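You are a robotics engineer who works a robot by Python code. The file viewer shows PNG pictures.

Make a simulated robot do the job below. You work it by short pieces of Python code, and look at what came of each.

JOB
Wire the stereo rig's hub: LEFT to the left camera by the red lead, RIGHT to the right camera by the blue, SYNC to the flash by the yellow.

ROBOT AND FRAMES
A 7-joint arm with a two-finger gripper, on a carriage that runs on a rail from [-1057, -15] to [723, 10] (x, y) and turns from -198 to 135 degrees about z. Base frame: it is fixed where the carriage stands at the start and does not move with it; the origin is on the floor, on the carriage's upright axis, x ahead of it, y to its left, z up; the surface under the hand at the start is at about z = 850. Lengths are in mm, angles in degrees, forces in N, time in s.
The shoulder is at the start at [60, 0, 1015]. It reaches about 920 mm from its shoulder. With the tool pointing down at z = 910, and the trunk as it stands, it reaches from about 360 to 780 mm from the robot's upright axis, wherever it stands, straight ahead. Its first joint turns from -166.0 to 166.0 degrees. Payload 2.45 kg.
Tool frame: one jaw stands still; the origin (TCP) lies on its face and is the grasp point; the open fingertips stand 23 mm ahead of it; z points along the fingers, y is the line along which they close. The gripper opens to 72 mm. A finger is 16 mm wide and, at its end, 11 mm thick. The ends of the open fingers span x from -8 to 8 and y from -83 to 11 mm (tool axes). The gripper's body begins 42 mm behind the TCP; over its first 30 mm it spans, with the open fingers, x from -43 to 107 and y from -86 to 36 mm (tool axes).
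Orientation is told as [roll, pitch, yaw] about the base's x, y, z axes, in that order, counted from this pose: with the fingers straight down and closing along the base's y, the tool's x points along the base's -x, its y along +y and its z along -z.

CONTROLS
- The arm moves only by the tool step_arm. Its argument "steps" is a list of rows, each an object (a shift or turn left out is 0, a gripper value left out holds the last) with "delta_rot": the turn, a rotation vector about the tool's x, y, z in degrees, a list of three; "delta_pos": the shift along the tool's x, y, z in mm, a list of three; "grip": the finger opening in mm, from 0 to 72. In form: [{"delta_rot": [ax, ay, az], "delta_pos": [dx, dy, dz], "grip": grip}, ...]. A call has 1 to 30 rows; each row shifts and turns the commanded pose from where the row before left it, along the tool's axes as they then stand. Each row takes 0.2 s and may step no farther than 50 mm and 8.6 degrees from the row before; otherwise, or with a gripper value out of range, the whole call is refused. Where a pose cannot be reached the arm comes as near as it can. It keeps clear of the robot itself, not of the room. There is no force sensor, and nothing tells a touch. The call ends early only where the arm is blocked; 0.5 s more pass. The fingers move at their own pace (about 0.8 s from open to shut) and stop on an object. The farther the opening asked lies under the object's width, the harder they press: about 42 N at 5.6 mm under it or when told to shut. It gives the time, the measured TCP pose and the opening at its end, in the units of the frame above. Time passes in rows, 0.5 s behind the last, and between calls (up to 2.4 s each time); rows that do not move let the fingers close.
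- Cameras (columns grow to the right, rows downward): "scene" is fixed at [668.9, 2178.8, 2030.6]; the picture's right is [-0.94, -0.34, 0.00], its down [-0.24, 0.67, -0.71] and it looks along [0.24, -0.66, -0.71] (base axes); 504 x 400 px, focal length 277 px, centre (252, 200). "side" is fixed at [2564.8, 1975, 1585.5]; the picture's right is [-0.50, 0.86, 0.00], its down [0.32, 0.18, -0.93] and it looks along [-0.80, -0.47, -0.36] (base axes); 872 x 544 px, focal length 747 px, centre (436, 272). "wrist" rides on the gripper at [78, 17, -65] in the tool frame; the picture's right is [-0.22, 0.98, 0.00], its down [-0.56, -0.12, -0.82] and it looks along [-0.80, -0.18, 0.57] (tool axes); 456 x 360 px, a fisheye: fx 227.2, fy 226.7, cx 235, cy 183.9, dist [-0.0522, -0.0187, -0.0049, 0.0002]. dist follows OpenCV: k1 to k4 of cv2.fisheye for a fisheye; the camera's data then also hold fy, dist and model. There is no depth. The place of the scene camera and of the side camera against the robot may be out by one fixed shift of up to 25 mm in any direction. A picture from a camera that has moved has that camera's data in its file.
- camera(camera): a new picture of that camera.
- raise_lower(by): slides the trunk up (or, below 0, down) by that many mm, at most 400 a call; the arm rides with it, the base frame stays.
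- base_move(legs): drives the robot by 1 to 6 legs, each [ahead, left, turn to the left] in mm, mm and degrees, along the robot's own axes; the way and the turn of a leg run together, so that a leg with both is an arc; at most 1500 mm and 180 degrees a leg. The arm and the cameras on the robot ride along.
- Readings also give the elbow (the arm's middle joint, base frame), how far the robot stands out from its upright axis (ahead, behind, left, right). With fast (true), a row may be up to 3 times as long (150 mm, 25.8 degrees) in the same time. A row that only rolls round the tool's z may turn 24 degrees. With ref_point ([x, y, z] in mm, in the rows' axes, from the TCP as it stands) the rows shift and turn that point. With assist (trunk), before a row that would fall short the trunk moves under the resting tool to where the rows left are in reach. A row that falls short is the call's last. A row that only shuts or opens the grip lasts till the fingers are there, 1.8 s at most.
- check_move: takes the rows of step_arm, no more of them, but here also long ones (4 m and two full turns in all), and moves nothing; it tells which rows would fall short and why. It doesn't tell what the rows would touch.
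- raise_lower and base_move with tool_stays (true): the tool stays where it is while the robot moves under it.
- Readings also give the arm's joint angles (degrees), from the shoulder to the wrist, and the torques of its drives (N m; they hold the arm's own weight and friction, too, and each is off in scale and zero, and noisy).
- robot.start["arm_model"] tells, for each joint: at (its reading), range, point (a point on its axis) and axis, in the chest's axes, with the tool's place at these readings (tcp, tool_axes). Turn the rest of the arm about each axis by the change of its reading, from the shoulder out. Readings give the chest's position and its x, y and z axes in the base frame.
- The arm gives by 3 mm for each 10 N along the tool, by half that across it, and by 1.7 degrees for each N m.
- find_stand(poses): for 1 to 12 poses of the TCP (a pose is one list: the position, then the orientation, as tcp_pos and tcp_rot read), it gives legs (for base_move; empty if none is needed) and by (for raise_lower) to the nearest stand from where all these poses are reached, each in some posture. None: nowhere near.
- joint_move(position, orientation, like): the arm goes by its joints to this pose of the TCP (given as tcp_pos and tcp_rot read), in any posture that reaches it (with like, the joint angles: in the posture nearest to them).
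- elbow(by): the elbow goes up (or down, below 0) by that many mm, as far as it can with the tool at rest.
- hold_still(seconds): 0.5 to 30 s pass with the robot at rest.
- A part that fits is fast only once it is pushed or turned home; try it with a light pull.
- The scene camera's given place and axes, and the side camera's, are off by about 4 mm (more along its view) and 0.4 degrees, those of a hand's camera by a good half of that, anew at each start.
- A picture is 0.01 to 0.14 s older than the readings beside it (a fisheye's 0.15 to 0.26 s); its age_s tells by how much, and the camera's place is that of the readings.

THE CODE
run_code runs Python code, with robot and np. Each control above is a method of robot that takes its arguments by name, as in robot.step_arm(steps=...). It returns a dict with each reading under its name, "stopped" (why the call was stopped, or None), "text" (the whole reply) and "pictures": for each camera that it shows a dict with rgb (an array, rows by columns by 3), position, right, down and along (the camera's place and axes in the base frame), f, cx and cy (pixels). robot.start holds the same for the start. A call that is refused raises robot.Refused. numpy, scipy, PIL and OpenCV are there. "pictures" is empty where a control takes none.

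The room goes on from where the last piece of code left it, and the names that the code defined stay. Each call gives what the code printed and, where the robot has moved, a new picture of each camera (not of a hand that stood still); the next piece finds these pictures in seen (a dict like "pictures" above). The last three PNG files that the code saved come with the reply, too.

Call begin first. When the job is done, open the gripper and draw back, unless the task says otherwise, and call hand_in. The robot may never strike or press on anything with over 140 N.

Request:
begin()

```text
The code runs in /workdir/runs/start0.
time_s: 0.0
tcp_pos: [107.5, -407.8, 1190.7]
tcp_rot: [-0.1, -0.1, 0.0]
opening: 71.8
joint angles: [71.1, 7.1, -13.8, 97.0, -25.2, 90.8, -112.2]
joint torques: [-0.24, -12.36, 0.91, -9.37, -0.11, -0.18, 0.08]
elbow: [80.6, -86.8, 1413.0]
trunk travel left (down, up): [-498.0, 92.0]
robot x, y, heading: [-0.6, 0.7, -0.0]
stands out: [935.0, 1269.0, 219.0, 494.0]
chest position: [0.3, 0.0, 1016.1]
chest axes: [[1.0, 0.0, 0.0], [0.0, 1.0, 0.0], [0.0, 0.0, 1.0]]
at 0 s; pictures: scene, wrist, side
```

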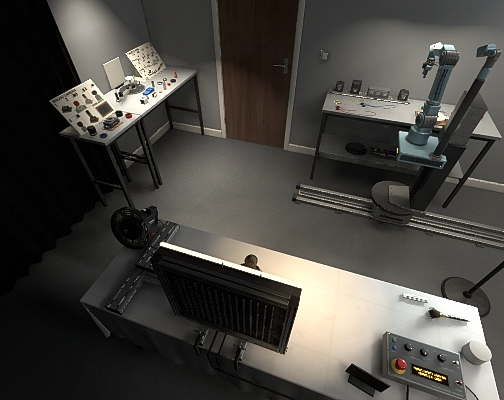

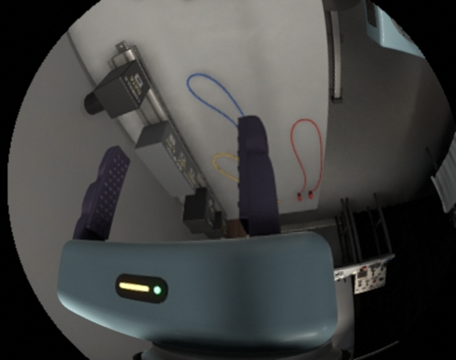

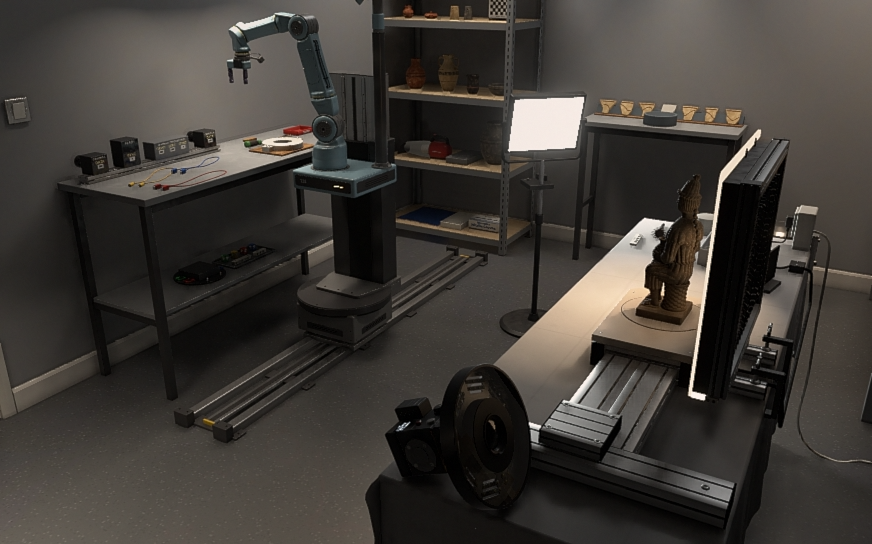

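```python
from PIL import Image
import json
s=robot.start
for k,v in s.items():
    if k not in('pictures','text'): print(k,v)
for k,p in s['pictures'].items():
    print(k,{a:b for a,b in p.items() if a!='rgb'})
def save(rgb,name,box=None,z=3):
    im=Image.fromarray(rgb)
    if box: im=im.crop(box)
    im=im.resize((int(im.width*z),int(im.height*z)),Image.LANCZOS)
    im.save(name)
save(s['pictures']['side']['rgb'],'a.png',(50,100,330,230),5)
save(s['pictures']['wrist']['rgb'],'b.png',None,3)
save(s['pictures']['scene']['rgb'],'c.png',(310,30,504,170),6)
```

```text
stopped None
time_s 0.0
tcp_pos [107.5, -407.8, 1190.7]
tcp_rot [-0.1, -0.1, 0.0]
opening 71.8
joint angles [71.1, 7.1, -13.8, 97.0, -25.2, 90.8, -112.2]
joint torques [-0.24, -12.36, 0.91, -9.37, -0.11, -0.18, 0.08]
elbow [80.6, -86.8, 1413.0]
trunk travel left (down, up) [-498.0, 92.0]
robot x, y, heading [-0.6, 0.7, -0.0]
stands out [935.0, 1269.0, 219.0, 494.0]
chest position [0.3, 0.0, 1016.1]
chest axes [[1.0, 0.0, 0.0], [0.0, 1.0, 0.0], [0.0, 0.0, 1.0]]
arm_model {'at': [71.15, 7.11, -13.81, 96.95, -25.16, 90.82, -112.18], 'range': [[-164.0, 164.0], [-84.0, 118.0], [-147.0, 147.0], [2.0, 147.0], [-164.0, 164.0], [-164.0, 164.0], [-172.0, 172.0]], 'point': [[60.0, 0.0, -168.4], [60.0, 0.0, 0.0], [64.9, -14.3, 120.8], [79.5, -85.4, 398.2], [89.7, -194.8, 410.5], [107.3, -408.1, 357.7], [107.3, -408.1, 287.7]], 'axis': [[0.0, 0.0, -1.0], [0.9464, 0.3231, 0.0], [0.04, -0.1172, 0.9923], [0.9955, 0.0896, -0.0296], [0.08, -0.9676, -0.2395], [0.8019, -0.3269, -0.5002], [0.0, 0.0, -1.0]], 'slides': [False, False, False, False, False, False, False], 'tcp': [107.3, -408.1, 176.1], 'tool_axes': [[-1.0, -0.0001, 0.0], [-0.0001, 1.0, 0.0], [0.0, 0.0, -1.0]]}
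scene {'position': array([ 668.9, 2178.8, 2030.6]), 'right': array([-0.9421, -0.3352,  0.    ]), 'down': array([-0.2375,  0.6675, -0.7057]), 'along': array([ 0.2366, -0.6649, -0.7085]), 'f': 276.6, 'cx': 252.0, 'cy': 200.0, 'age_s': 0.107}
wrist {'position': array([  30.2, -389.7, 1254.9]), 'right': array([ 2.173e-01,  9.761e-01, -4.000e-04]), 'down': array([ 0.5594, -0.1243,  0.8195]), 'along': array([ 0.7999, -0.1784, -0.573 ]), 'f': 227.2, 'cx': 235.0, 'cy': 183.9, 'fy': 226.7, 'dist': array([-0.0522, -0.0187, -0.0049,  0.0002]), 'model': 'fisheye', 'age_s': 0.213}
side {'position': array([2564.8, 1975. , 1585.5]), 'right': array([-0.503 ,  0.8643,  0.    ]), 'down': array([ 0.3152,  0.1834, -0.9311]), 'along': array([-0.8048, -0.4684, -0.3646]), 'f': 747.3, 'cx': 436.0, 'cy': 272.0, 'age_s': 0.119}
at 0 s; pictures: a.png, b.png, c.png
```

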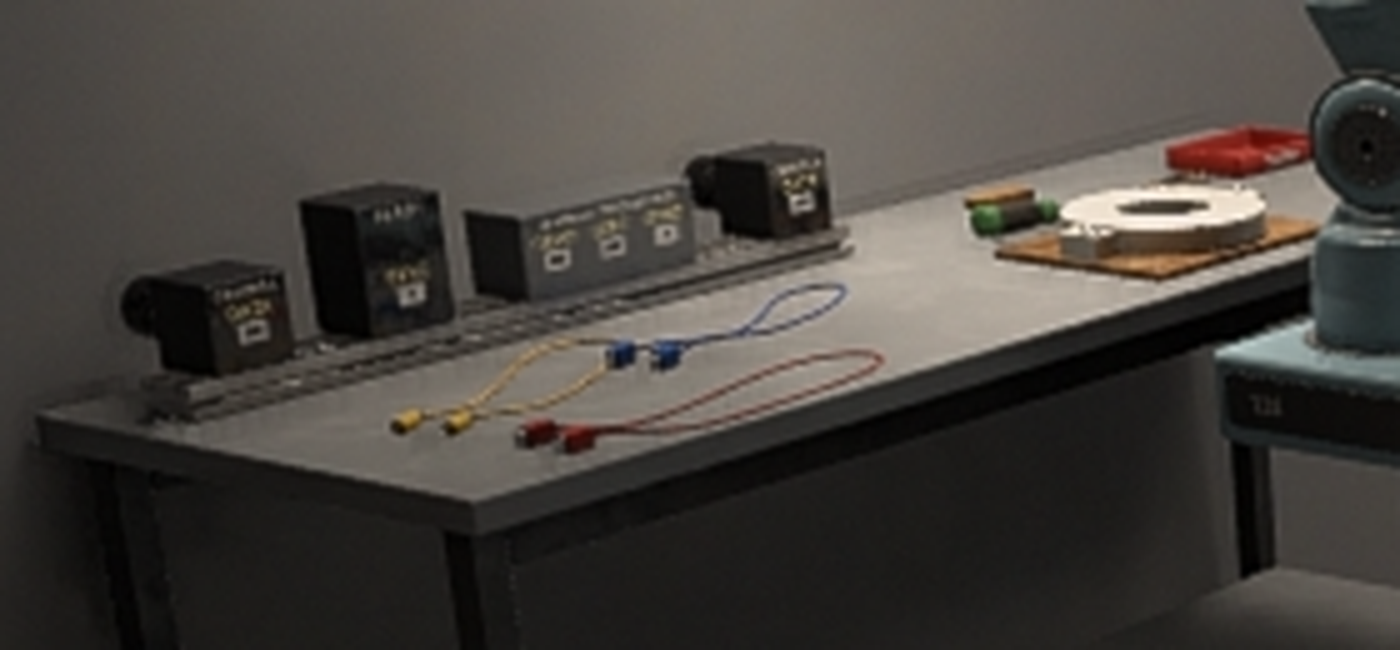

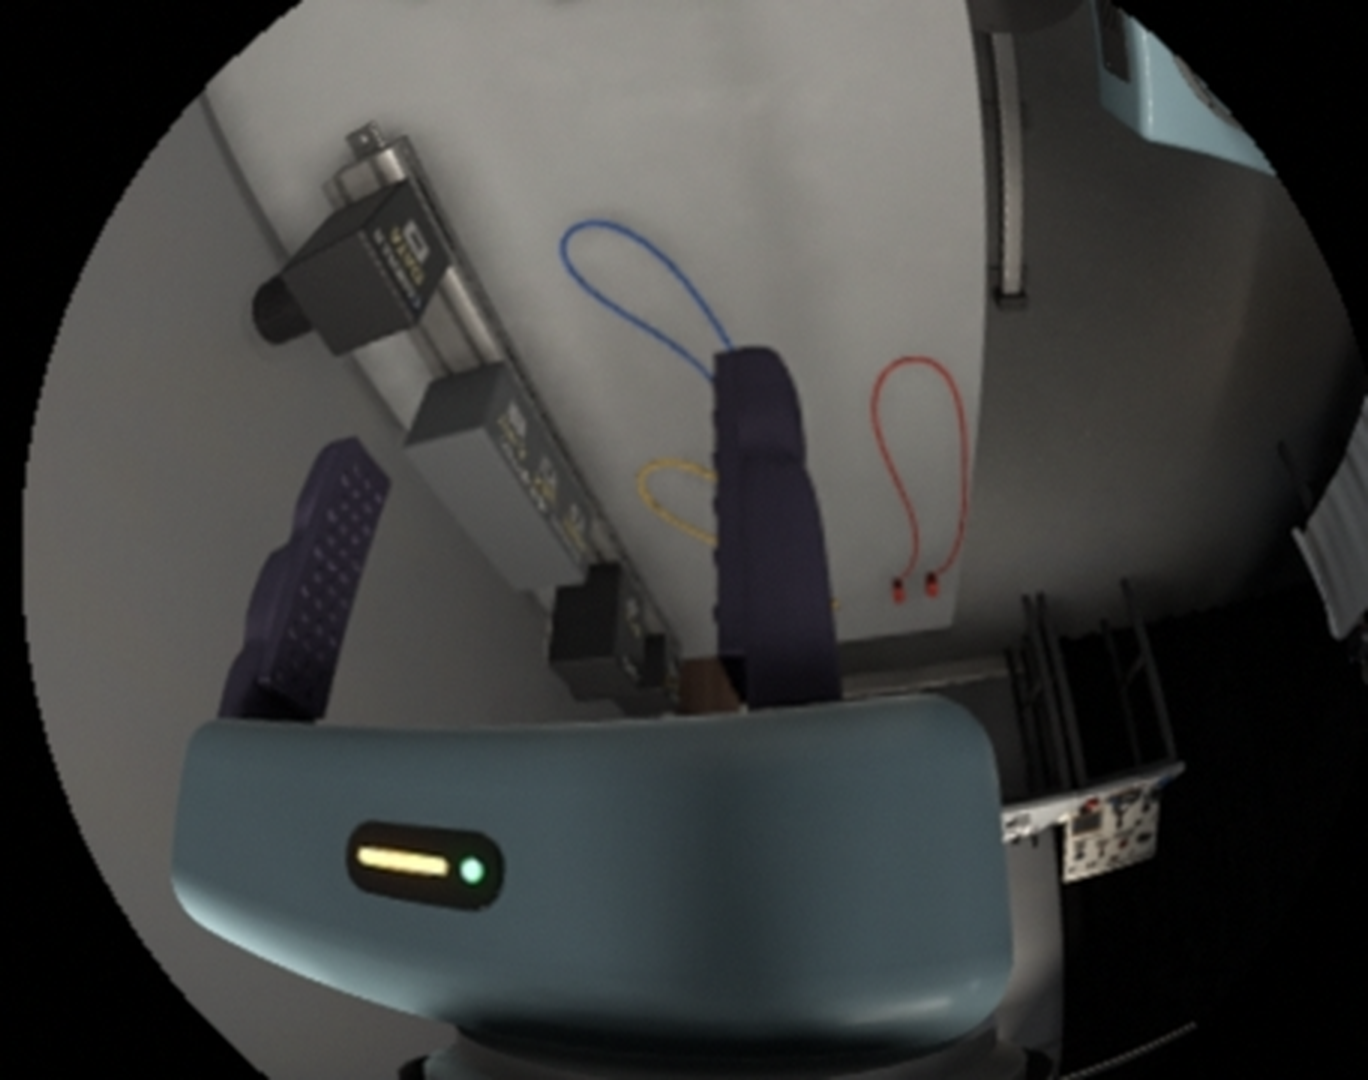

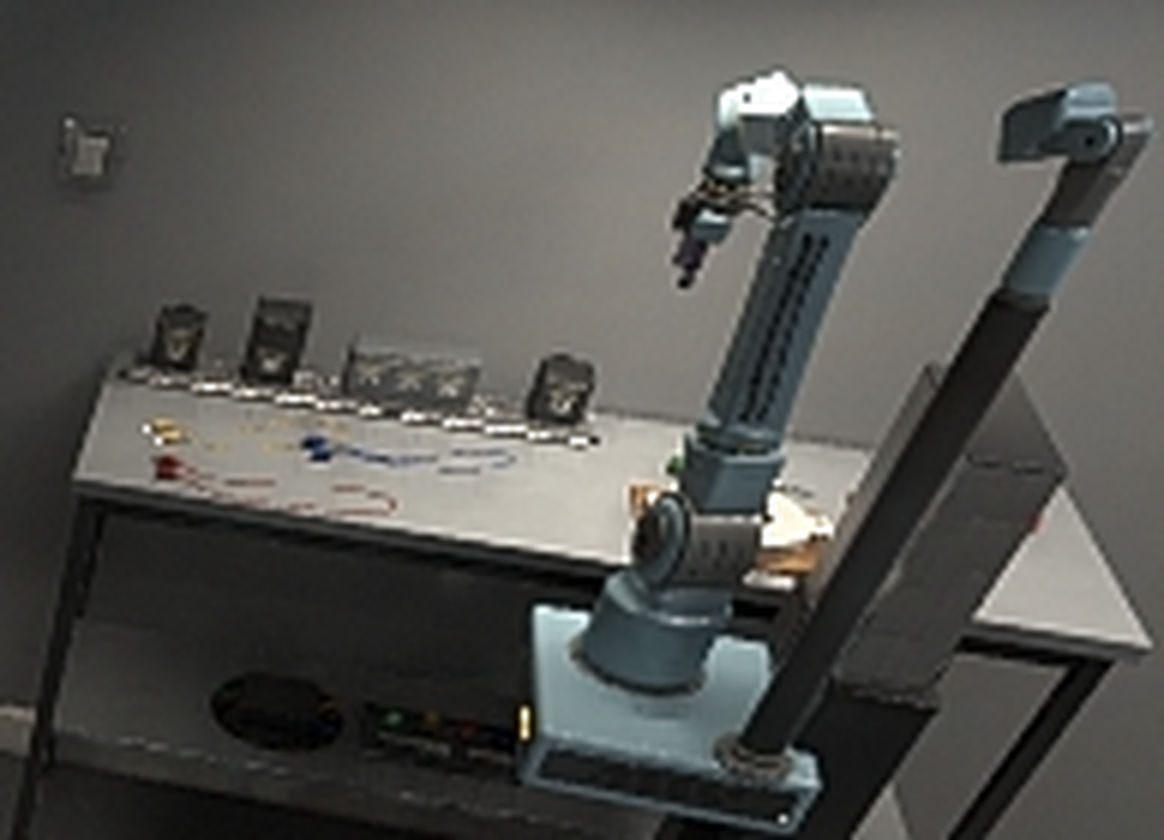

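```python
import cv2
from scipy.spatial.transform import Rotation as Rot
np.set_printoptions(precision=2,suppress=True,linewidth=160)
R0=np.array([[-1,0,0],[0,1,0],[0,0,-1.]])
def rpy2R(r): return Rot.from_euler('xyz',r,degrees=True).as_matrix()@R0
def R2rpy(R): return Rot.from_matrix(R@R0.T).as_euler('xyz',degrees=True)
def ray(p,u,v):
    x=(u-p['cx'])/p['f']; y=(v-p['cy'])/p.get('fy',p['f'])
    if p.get('model')=='fisheye':
        k=p['dist']; td=np.hypot(x,y); t=td
        for i in range(20):
            f=t*(1+k[0]*t**2+k[1]*t**4+k[2]*t**6+k[3]*t**8)-td
            df=1+3*k[0]*t**2+5*k[1]*t**4+7*k[2]*t**6+9*k[3]*t**8
            t-=f/df
        d=np.array([x/td*np.sin(t),y/td*np.sin(t),np.cos(t)]) if td>1e-9 else np.array([0,0,1.])
    else: d=np.array([x,y,1.])
    w=d[0]*p['right']+d[1]*p['down']+d[2]*p['along']
    return w/np.linalg.norm(w)
def proj(p,P):
    P=np.asarray(P,float); d=P-p['position']
    x=d@p['right']; y=d@p['down']; z=d@p['along']
    if p.get('model')=='fisheye':
        k=p['dist']; r=np.hypot(x,y)+1e-12; t=np.arctan2(r,z)
        td=t*(1+k[0]*t**2+k[1]*t**4+k[2]*t**6+k[3]*t**8)
        return np.stack([p['cx']+p['f']*td*x/r,p['cy']+p['fy']*td*y/r],-1)
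    return np.stack([p['cx']+p['f']*x/z,p['cy']+p['f']*y/z],-1)
def onz(p,u,v,z=850):
    d=ray(p,u,v); return p['position']+d*(z-p['position'][2])/d[2]
def tri(obs):
    A=np.zeros((3,3));b=np.zeros(3)
    for p,u,v in obs:
        d=ray(p,u,v);M=np.eye(3)-np.outer(d,d);A+=M;b+=M@p['position']
    X=np.linalg.solve(A,b)
    return X,[np.round(proj(p,X)-[u,v],1) for p,u,v in obs]
S0=s['pictures']
sd=S0['side']
for n,(u,v) in dict(y1=(405,422),y2=(457,422),r1=(537,432),r2=(578,438),b1=(620,355),b2=(665,355),tc=(475,500),tb=(38,415),rail1=(185,420),rail2=(848,252)).items():
    print(n,onz(sd,50+u/5,100+v/5,855))
w=S0['wrist']
for n,(u,v) in dict(r1=(899,592),r2=(932,586),tc=(952,625),rail2=(405,140),te=(970,10)).items():
    print(n,onz(w,u/3,v/3,855))
sc=S0['scene']
for n,a,b in [('camL',(255,331),(178,347)),('flash',(412,294),(272,360)),('h1',(557,260),(368,382)),('h3',(666,234),(450,395)),('camR',(802,203),(562,402))]:
    print(n,tri([(sd,50+a[0]/5,100+a[1]/5),(sc,310+b[0]/6,30+b[1]/6)]))
```

```text
y1 [ 744.79 -434.65  855.  ]
y2 [ 724.77 -400.25  855.  ]
r1 [ 714.43 -323.51  855.  ]
r2 [ 710.98 -282.73  855.  ]
b1 [ 511.67 -461.05  855.  ]
b2 [ 493.14 -429.21  855.  ]
tc [ 865.92 -211.07  855.  ]
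tb [ 872.82 -696.63  855.  ]
rail1 [ 825.6  -585.45  855.  ]
rail2 [ 129.37 -591.01  855.  ]
r1 [ 717.08 -312.23  855.  ]
r2 [ 713.34 -272.5   855.  ]
tc [ 820.14 -237.67  855.  ]
rail2 [ 104.02 -600.2   855.  ]
te [  88.2  -246.18  855.  ]
camL (array([ 759.54, -576.86,  912.68]), [array([-0.1, -0.2]), array([-0. ,  0.1])])
flash (array([ 614.22, -575.26,  913.45]), [array([-0.1, -0.2]), array([-0. ,  0.1])])
h1 (array([ 467.32, -572.32,  908.15]), [array([0.7, 1.1]), array([ 0. , -0.6])])
h3 (array([ 345.91, -575.58,  906.24]), [array([0.8, 1.4]), array([ 0.1, -0.8])])
camR (array([ 187.44, -580.42,  910.64]), [array([0.1, 0.1]), array([-0. , -0.1])])
at 0 s; pictures: none, as the robot has not moved
```

```python
ST={'pos':np.array(s['tcp_pos']),'R':rpy2R(s['tcp_rot']),'last':s}
def upd(r,show=True):
    ST['last']=r; ST['pos']=np.array(r['tcp_pos']); ST['R']=rpy2R(r['tcp_rot'])
    if show: print('t',r['time_s'],'pos',r['tcp_pos'],'rot',r['tcp_rot'],'open',r['opening'],'stop',r['stopped'],'\n  q',r['joint angles'],'tau',r['joint torques'])
    return r
def rows_to(P0,Ra,P1,Rb,step=40,astep=8,grip=None):
    P0=np.array(P0,float);P1=np.array(P1,float)
    rv=Rot.from_matrix(Ra.T@Rb).as_rotvec(degrees=True)
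    n=int(max(1,np.ceil(np.linalg.norm(P1-P0)/step),np.ceil(np.linalg.norm(rv)/astep)))
    rows=[];R=Ra.copy()
    for i in range(n):
        d=R.T@(P1-P0)/n
        row={'delta_pos':[float(x) for x in d],'delta_rot':[float(x) for x in rv/n]}
        if grip is not None: row['grip']=float(grip)
        rows.append(row); R=R@Rot.from_rotvec(rv/n,degrees=True).as_matrix()
    return rows
r=upd(robot.base_move(legs=[[400,5.6,0]]))
print(r['text'])
rows=rows_to(ST['pos'],ST['R'],[480,-380,1130],rpy2R([0,0,-90]))
print(robot.check_move(steps=rows)['text'])
```

```text
t 2.7 pos [505.9, -403.2, 1190.0] rot [-0.1, 0.0, -0.4] open 71.8 stop None 
  q [71.2, 7.1, -13.8, 97.0, -25.2, 90.8, -112.2] tau [0.28, -12.05, 1.42, -9.55, -0.1, -0.2, 0.08]
time_s: 2.7
tcp_pos: [505.9, -403.2, 1190.0]
tcp_rot: [-0.1, 0.0, -0.4]
opening: 71.8
joint angles: [71.2, 7.1, -13.8, 97.0, -25.2, 90.8, -112.2]
joint torques: [0.28, -12.05, 1.42, -9.55, -0.1, -0.2, 0.08]
elbow: [480.2, -80.8, 1412.2]
trunk travel left (down, up): [-498.0, 92.0]
robot x, y, heading: [400.8, 6.8, -0.0]
stands out: [534.0, 1671.0, 219.0, 494.0]
chest position: [400.7, 4.8, 1014.1]
chest axes: [[1.0, -0.0046, -0.0001], [0.0046, 1.0, -0.0001], [0.0001, 0.0001, 1.0]]
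every row is in reach
at 3 s; pictures: scene, wrist, side
```

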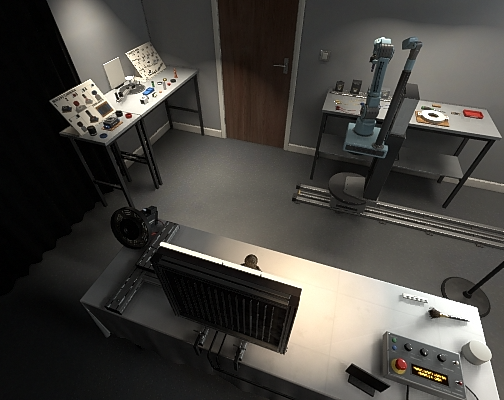

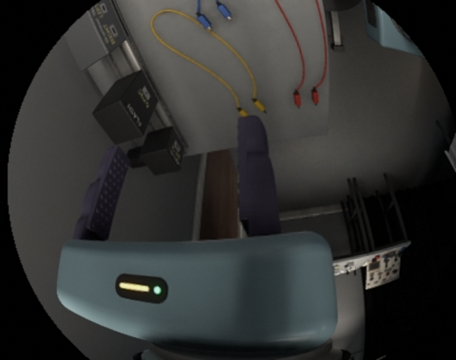

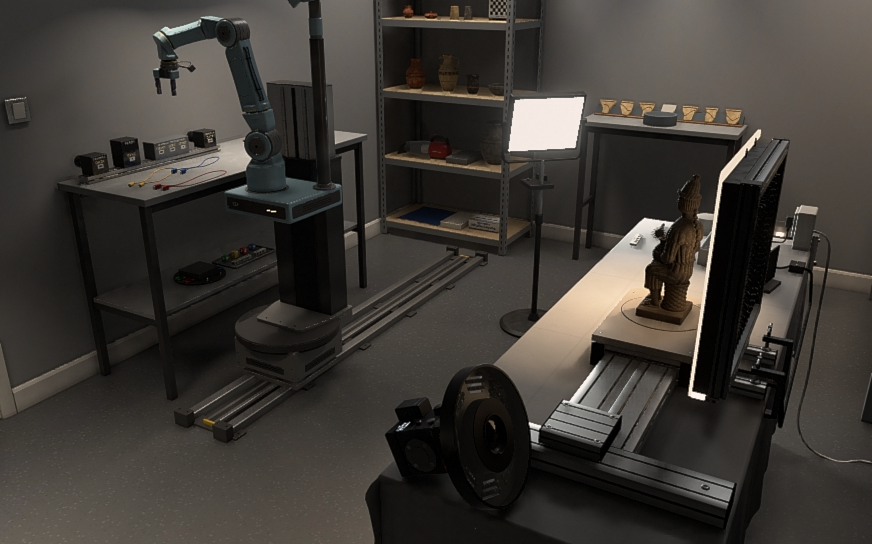

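```python
PICS={}
PICS['w0']=S0['wrist']; PICS['w1']=seen['wrist']
def goto(P,R=None,step=40,astep=8,grip=None,show=True,**kw):
    if R is None: R=ST['R']
    R=np.array(R,float)
    if R.shape==(3,): R=rpy2R(R)
    rows=rows_to(ST['pos'],ST['R'],P,R,step,astep,grip)
    for i in range(0,len(rows),30):
        r=upd(robot.step_arm(steps=rows[i:i+30],**kw),show)
        if r['stopped']: print(r['text']);break
    return r
def snap(name=None,cam='wrist'):
    r=robot.camera(camera=cam); p=r['pictures'][cam]
    p=dict(p); p['tcp']=ST['pos'].copy(); p['R']=ST['R'].copy()
    if name: PICS[name]=p
    return p
r=goto([440,-400,1060],[0,0,-90])
p=snap('w2')
save(p['rgb'][::-1,::-1],'a.png',None,3)
```

```text
t 5.5 pos [442.7, -397.0, 1062.1] rot [0.0, 0.3, -90.2] open 71.8 stop None 
  q [68.7, 13.2, -28.0, 114.5, -9.6, 63.5, -27.9] tau [-0.57, -12.62, 0.59, -7.81, -0.4, -0.08, 0.11]
at 6 s; pictures: scene, wrist, side, a.png
```

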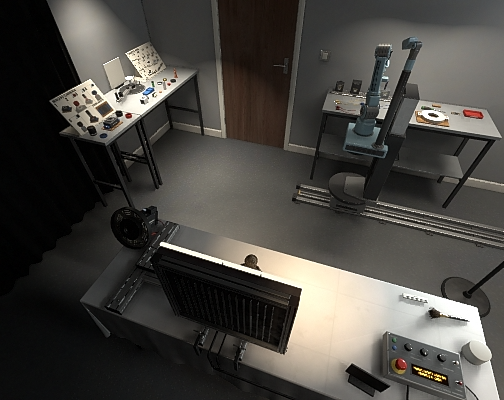

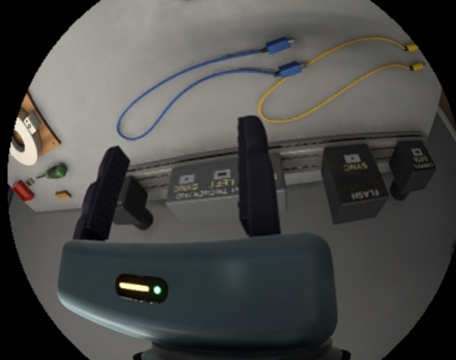

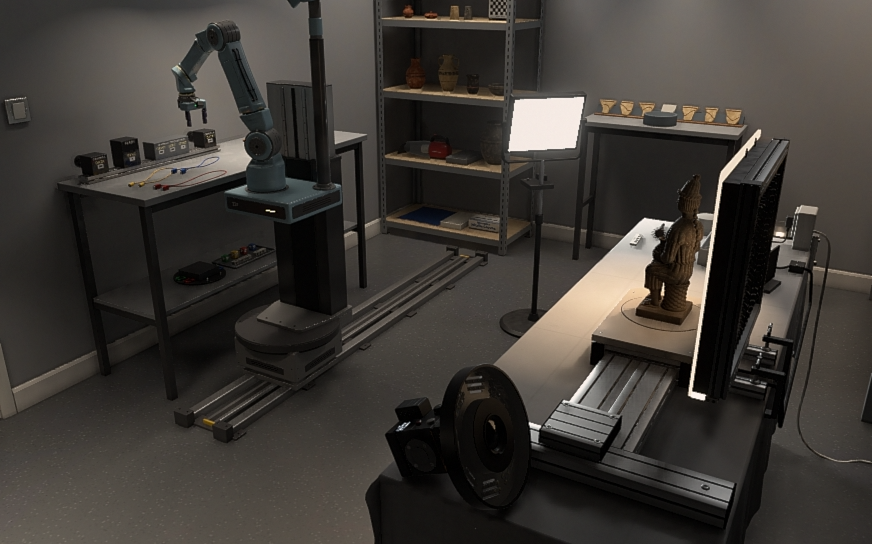

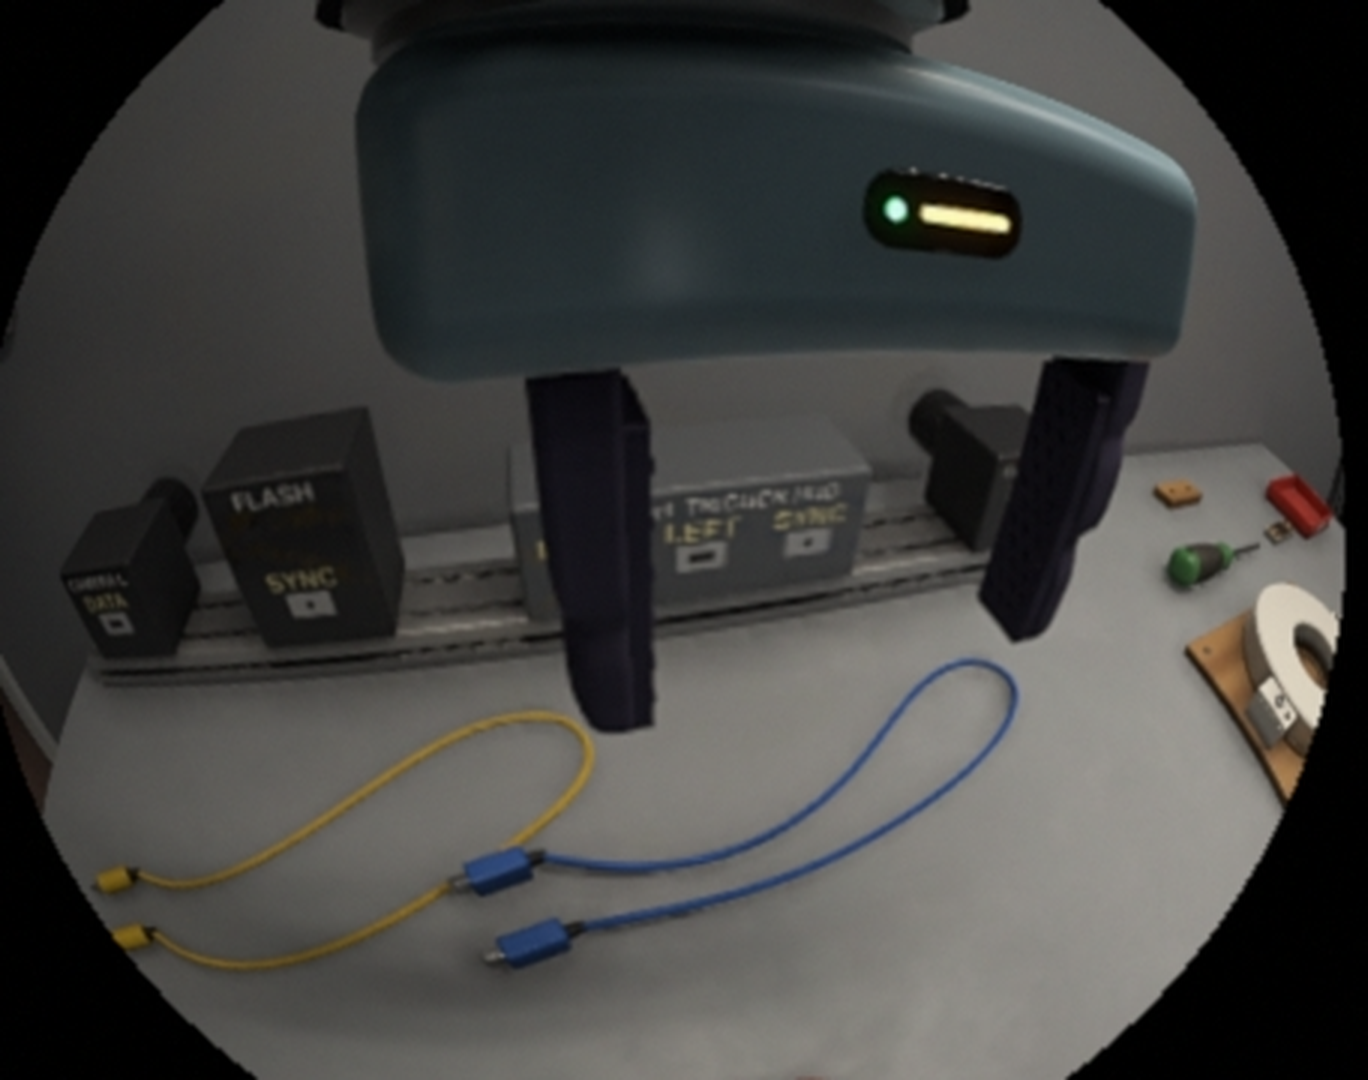

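```python
def view(p,center,fov_mm=120,size=900,up=(0,0,1),gain=1.0,gamma=1.0):
    # virtual pinhole looking at center
    c=np.array(center,float); a=c-p['position']; D=np.linalg.norm(a); a/=D
    rt=np.cross(a,np.array(up,float)); rt/=np.linalg.norm(rt); dn=np.cross(a,rt)
    W,H=(size,size) if np.isscalar(size) else size
    f=W*D/fov_mm
    uu,vv=np.meshgrid(np.arange(W)-W/2,np.arange(H)-H/2)
    P=p['position']+(a*f+uu[...,None]*rt+vv[...,None]*dn)
    uv=proj(p,P).astype(np.float32)
    img=cv2.remap(p['rgb'],uv[...,0],uv[...,1],cv2.INTER_CUBIC)
    img=np.clip(255*(img/255.*gain)**gamma,0,255).astype(np.uint8)
    return dict(rgb=img,position=p['position'],right=rt,down=dn,along=a,f=f,cx=W/2,cy=H/2)
def sv(v,name): Image.fromarray(v['rgb'] if isinstance(v,dict) else v).save(name)
r=goto([500,-470,960],[0,0,-90])
p=snap('w3')
save(p['rgb'][::-1,::-1],'a.png',None,3)
sv(view(p,[500,-445,858],120),'b.png')
sv(view(p,[430,-575,910],220,(1200,600),gain=1.5),'c.png')
```

```text
t 6.8 pos [496.7, -471.0, 958.4] rot [0.1, -0.1, -89.9] open 71.8 stop None 
  q [68.5, 30.5, -23.0, 108.5, 3.1, 51.5, -24.7] tau [-0.23, -18.71, -0.78, -6.66, -0.13, -0.17, 0.08]
at 7 s; pictures: scene, wrist, side, a.png, b.png, c.png
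```

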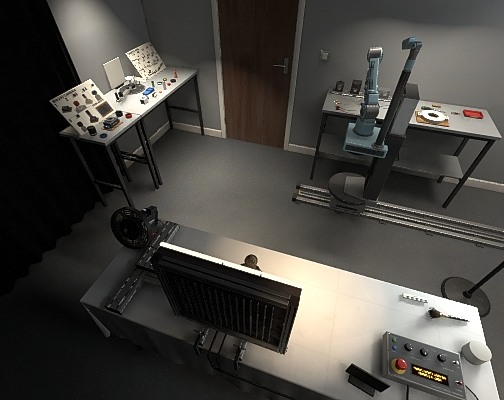

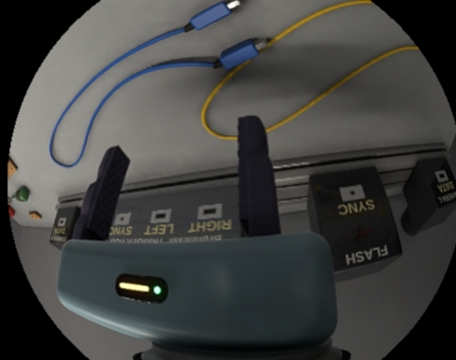

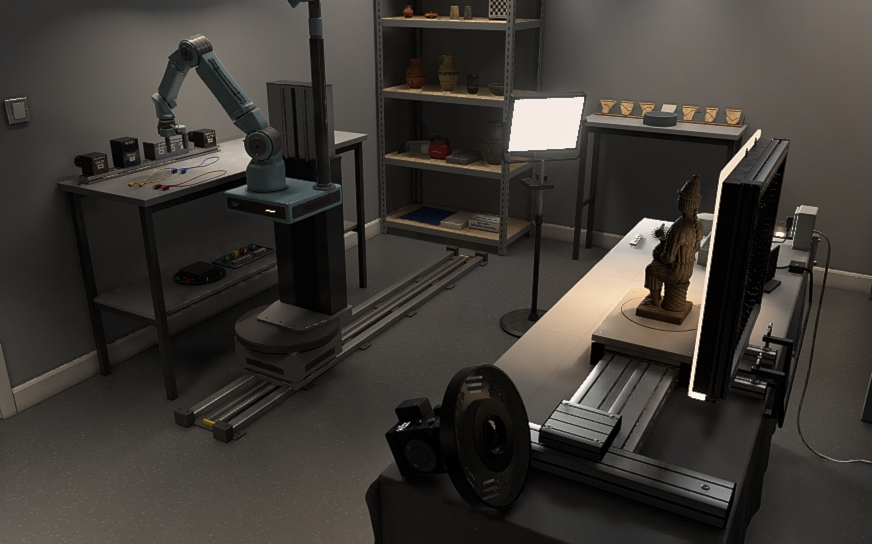

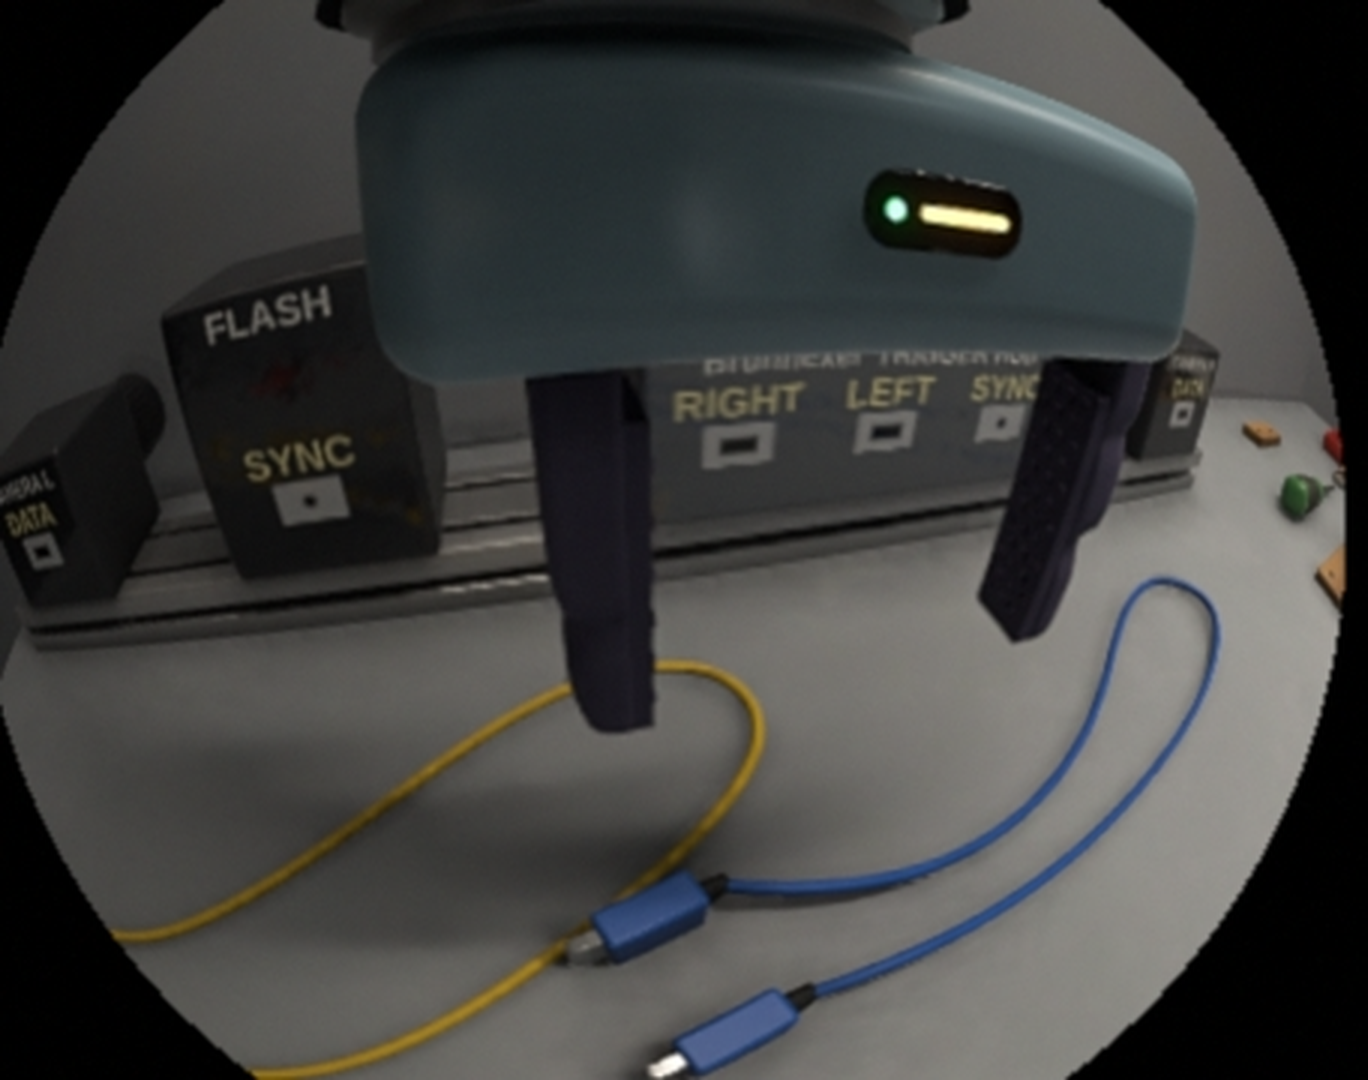

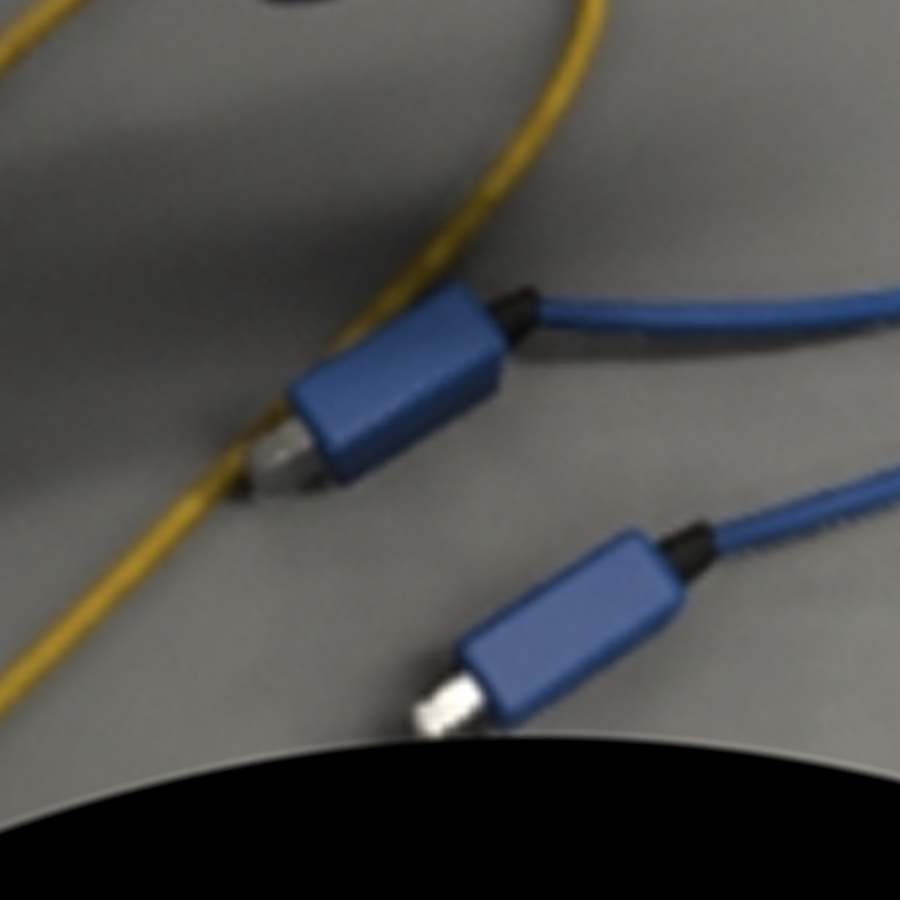

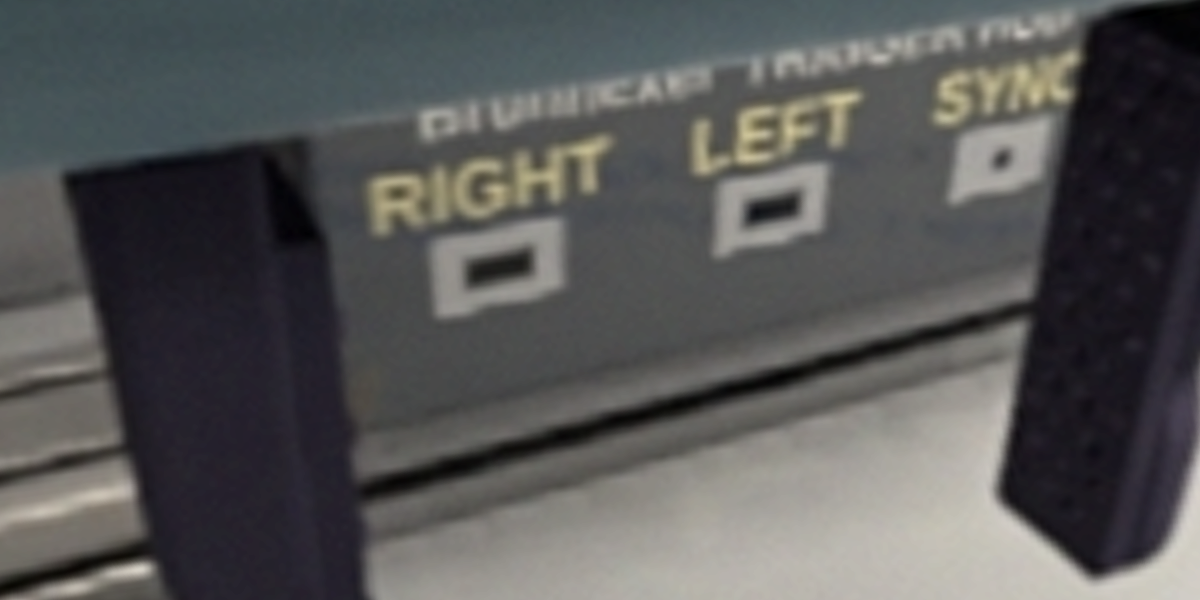

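```python
print(p['position'], ST['pos'])
r=robot.camera(camera='wrist'); print(r['text']); 
r=upd(robot.hold_still(seconds=1))
r=upd(robot.hold_still(seconds=1))
r=upd(robot.step_arm(steps=[{}]))
r=upd(robot.step_arm(steps=[{}]))
print(r['text'])
for k in ['w0','w1','w2','w3']:
    q=PICS[k]
    if 'tcp' in q:
        print(q['R'].T@(q['position']-q['tcp']), q['R'].T@q['right'],q['R'].T@q['down'],q['R'].T@q['along'])
```

```text
[ 515.2 -391.8 1024. ] [ 496.7 -471.   958.4]
taken
t 7.8 pos [496.9, -471.1, 958.2] rot [0.1, -0.1, -89.9] open 71.8 stop None 
  q [68.5, 30.4, -23.0, 108.6, 3.2, 51.5, -24.7] tau [-0.31, -18.49, -0.65, -7.17, -0.21, -0.09, 0.1]
t 8.8 pos [496.8, -471.1, 958.2] rot [0.1, -0.1, -89.9] open 71.8 stop None 
  q [68.5, 30.4, -23.0, 108.6, 3.2, 51.5, -24.7] tau [-0.16, -18.16, -0.95, -6.73, -0.22, -0.05, 0.11]
t 9.1 pos [496.8, -471.1, 958.2] rot [0.1, -0.1, -89.9] open 71.8 stop None 
  q [68.5, 30.4, -23.0, 108.6, 3.2, 51.5, -24.7] tau [0.15, -18.42, -1.05, -7.42, -0.17, -0.04, 0.14]
t 9.4 pos [496.9, -471.1, 958.2] rot [0.1, -0.1, -89.9] open 71.8 stop None 
  q [68.5, 30.4, -23.0, 108.6, 3.2, 51.5, -24.7] tau [-0.08, -18.15, -0.77, -7.03, -0.21, -0.03, 0.1]
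time_s: 9.4
tcp_pos: [496.9, -471.1, 958.2]
tcp_rot: [0.1, -0.1, -89.9]
opening: 71.8
joint angles: [68.5, 30.4, -23.0, 108.6, 3.2, 51.5, -24.7]
joint torques: [-0.08, -18.15, -0.77, -7.03, -0.21, -0.03, 0.1]
elbow: [532.0, -221.5, 1346.5]
joints allow a turn about the tool's z of: [300.0, -200.0]
trunk travel left (down, up): [-498.0, 92.0]
robot x, y, heading: [401.3, 6.8, -0.0]
stands out: [533.0, 1671.0, 219.0, 534.0]
chest position: [401.1, 4.7, 1014.1]
chest axes: [[1.0, -0.0046, 0.0], [0.0046, 1.0, 0.0], [0.0, 0.0, 1.0]]
[ 77.19  16.63 -63.6 ] [-0.22  0.98 -0.  ] [-0.56 -0.13 -0.82] [-0.8  -0.18  0.57]
[ 79.05  18.75 -65.71] [-0.22  0.98  0.  ] [-0.56 -0.12 -0.82] [-0.8  -0.18  0.57]
at 9 s; pictures: scene, wrist, side
```

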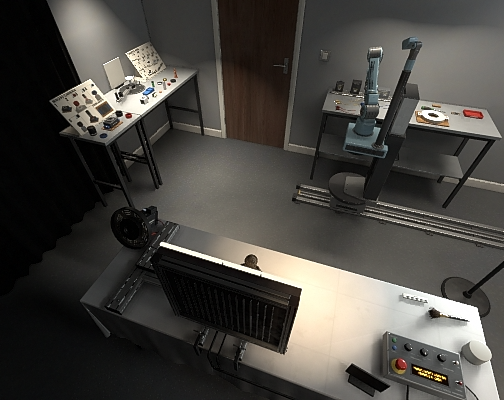

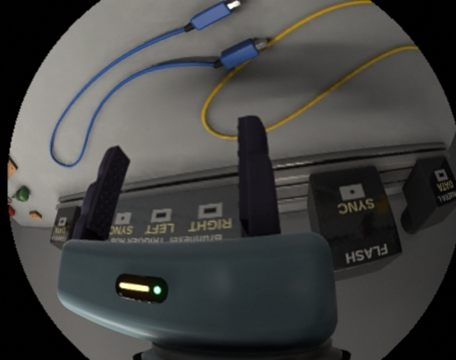

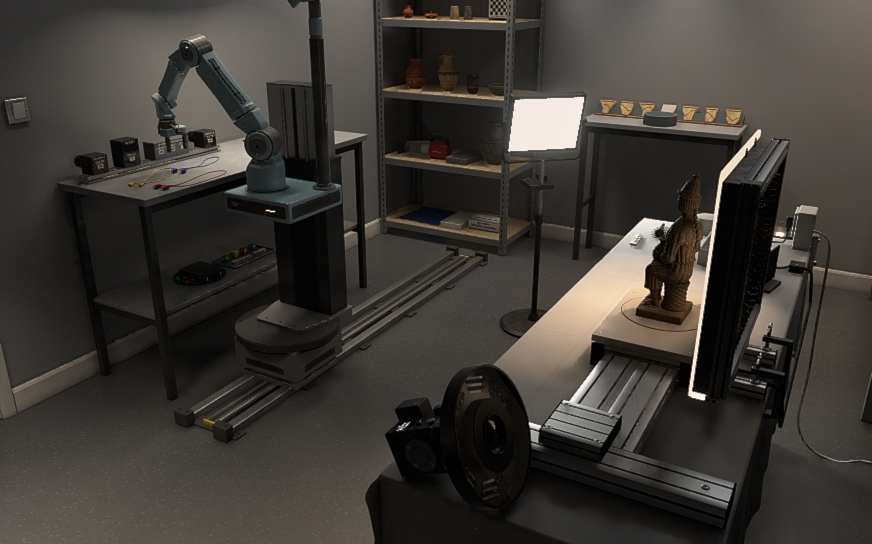

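```python
CMD={'pos':np.array([497.3,-473,957.9])+[1.4,2.5,1.0],'R':rpy2R([0,0,-90])}
LOG=[]
CAMP=np.array([78,17,-65.])
def goto(P=None,R=None,step=40,astep=8,grip=None,show=True,**kw):
    if P is None: P=CMD['pos']
    if R is None: R=CMD['R']
    R=np.array(R,float)
    if R.shape==(3,): R=rpy2R(R)
    P=np.array(P,float)
    rows=rows_to(CMD['pos'],CMD['R'],P,R,step,astep,grip)
    for i in range(0,len(rows),30):
        r=upd(robot.step_arm(steps=rows[i:i+30],**kw),show)
        if r['stopped']: 
            print('STOPPED',r['text']); CMD['pos']=ST['pos'].copy(); CMD['R']=ST['R'].copy(); return r
    CMD['pos']=P.copy(); CMD['R']=R.copy()
    e=ST['pos']-P; er=Rot.from_matrix(ST['R']@R.T).as_rotvec(degrees=True)
    LOG.append((P.copy(),R.copy(),e,er))
    if show: print('  err',e,er)
    return r
def snap(name=None,cam='wrist',n=1):
    ims=[]
    for i in range(n):
        r=robot.camera(camera=cam); p=r['pictures'][cam]; ims.append(p['rgb'].astype(float))
    p=dict(p); p['rgb']=np.mean(ims,0).round().astype(np.uint8)
    p['tcp']=ST['pos'].copy(); p['R']=ST['R'].copy(); p['cpos']=CMD['pos'].copy(); p['cR']=CMD['R'].copy()
    p['q']=ST['last']['joint angles']
    if name: PICS[name]=p
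    return p
print(tri([(PICS['w2'],455-497/3,359-870/3),(PICS['w3'],455-650/3,359-917/3)]))
print(tri([(PICS['w2'],455-533/3,359-942/3),(PICS['w3'],455-738/3,359-1033/3)]))
goto([500,-450,1000],[0,0,-90])
goto([525,-440,1000],[0,0,-170])
goto([520,-410,915],[0,0,-170])
p=snap('w4',n=3)
save(p['rgb'][::-1,::-1],'a.png',None,3)
sv(view(p,[510,-440,858],100,gain=1.3),'b.png')
```

```text
(array([ 502.79, -460.96,  846.51]), [array([ 0.2, -0.5]), array([-0.2,  0.7])])
(array([ 490.51, -418.17,  856.8 ]), [array([ 0.3, -0.5]), array([-0.5,  0.8])])
t 10.3 pos [498.2, -452.1, 1000.9] rot [0.1, -0.1, -89.9] open 71.8 stop None 
  q [66.0, 24.7, -25.0, 109.7, -1.2, 56.4, -23.6] tau [0.09, -16.65, 0.02, -7.64, -0.23, 0.06, 0.1]
  err [-1.8 -2.1  0.9] [-0.1 -0.1  0.1]
t 12.9 pos [525.5, -443.4, 1000.8] rot [0.2, 0.1, -169.9] open 71.8 stop None 
  q [47.4, 28.7, -45.8, 111.2, 10.5, 59.4, 46.9] tau [-0.04, -16.29, -2.24, -6.86, -0.18, 0.04, 0.06]
  err [ 0.5 -3.4  0.8] [-0.18 -0.13  0.1 ]
t 14.0 pos [519.6, -410.9, 913.6] rot [0.2, 0.0, -169.7] open 71.8 stop None 
  q [51.5, 33.4, -39.4, 122.1, 25.5, 42.2, 41.9] tau [-0.56, -16.61, -2.09, -5.81, -0.18, 0.2, 0.16]
  err [-0.4 -0.9 -1.4] [-0.2  -0.04  0.3 ]
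at 14 s; pictures: scene, wrist, side, a.png, b.png
```

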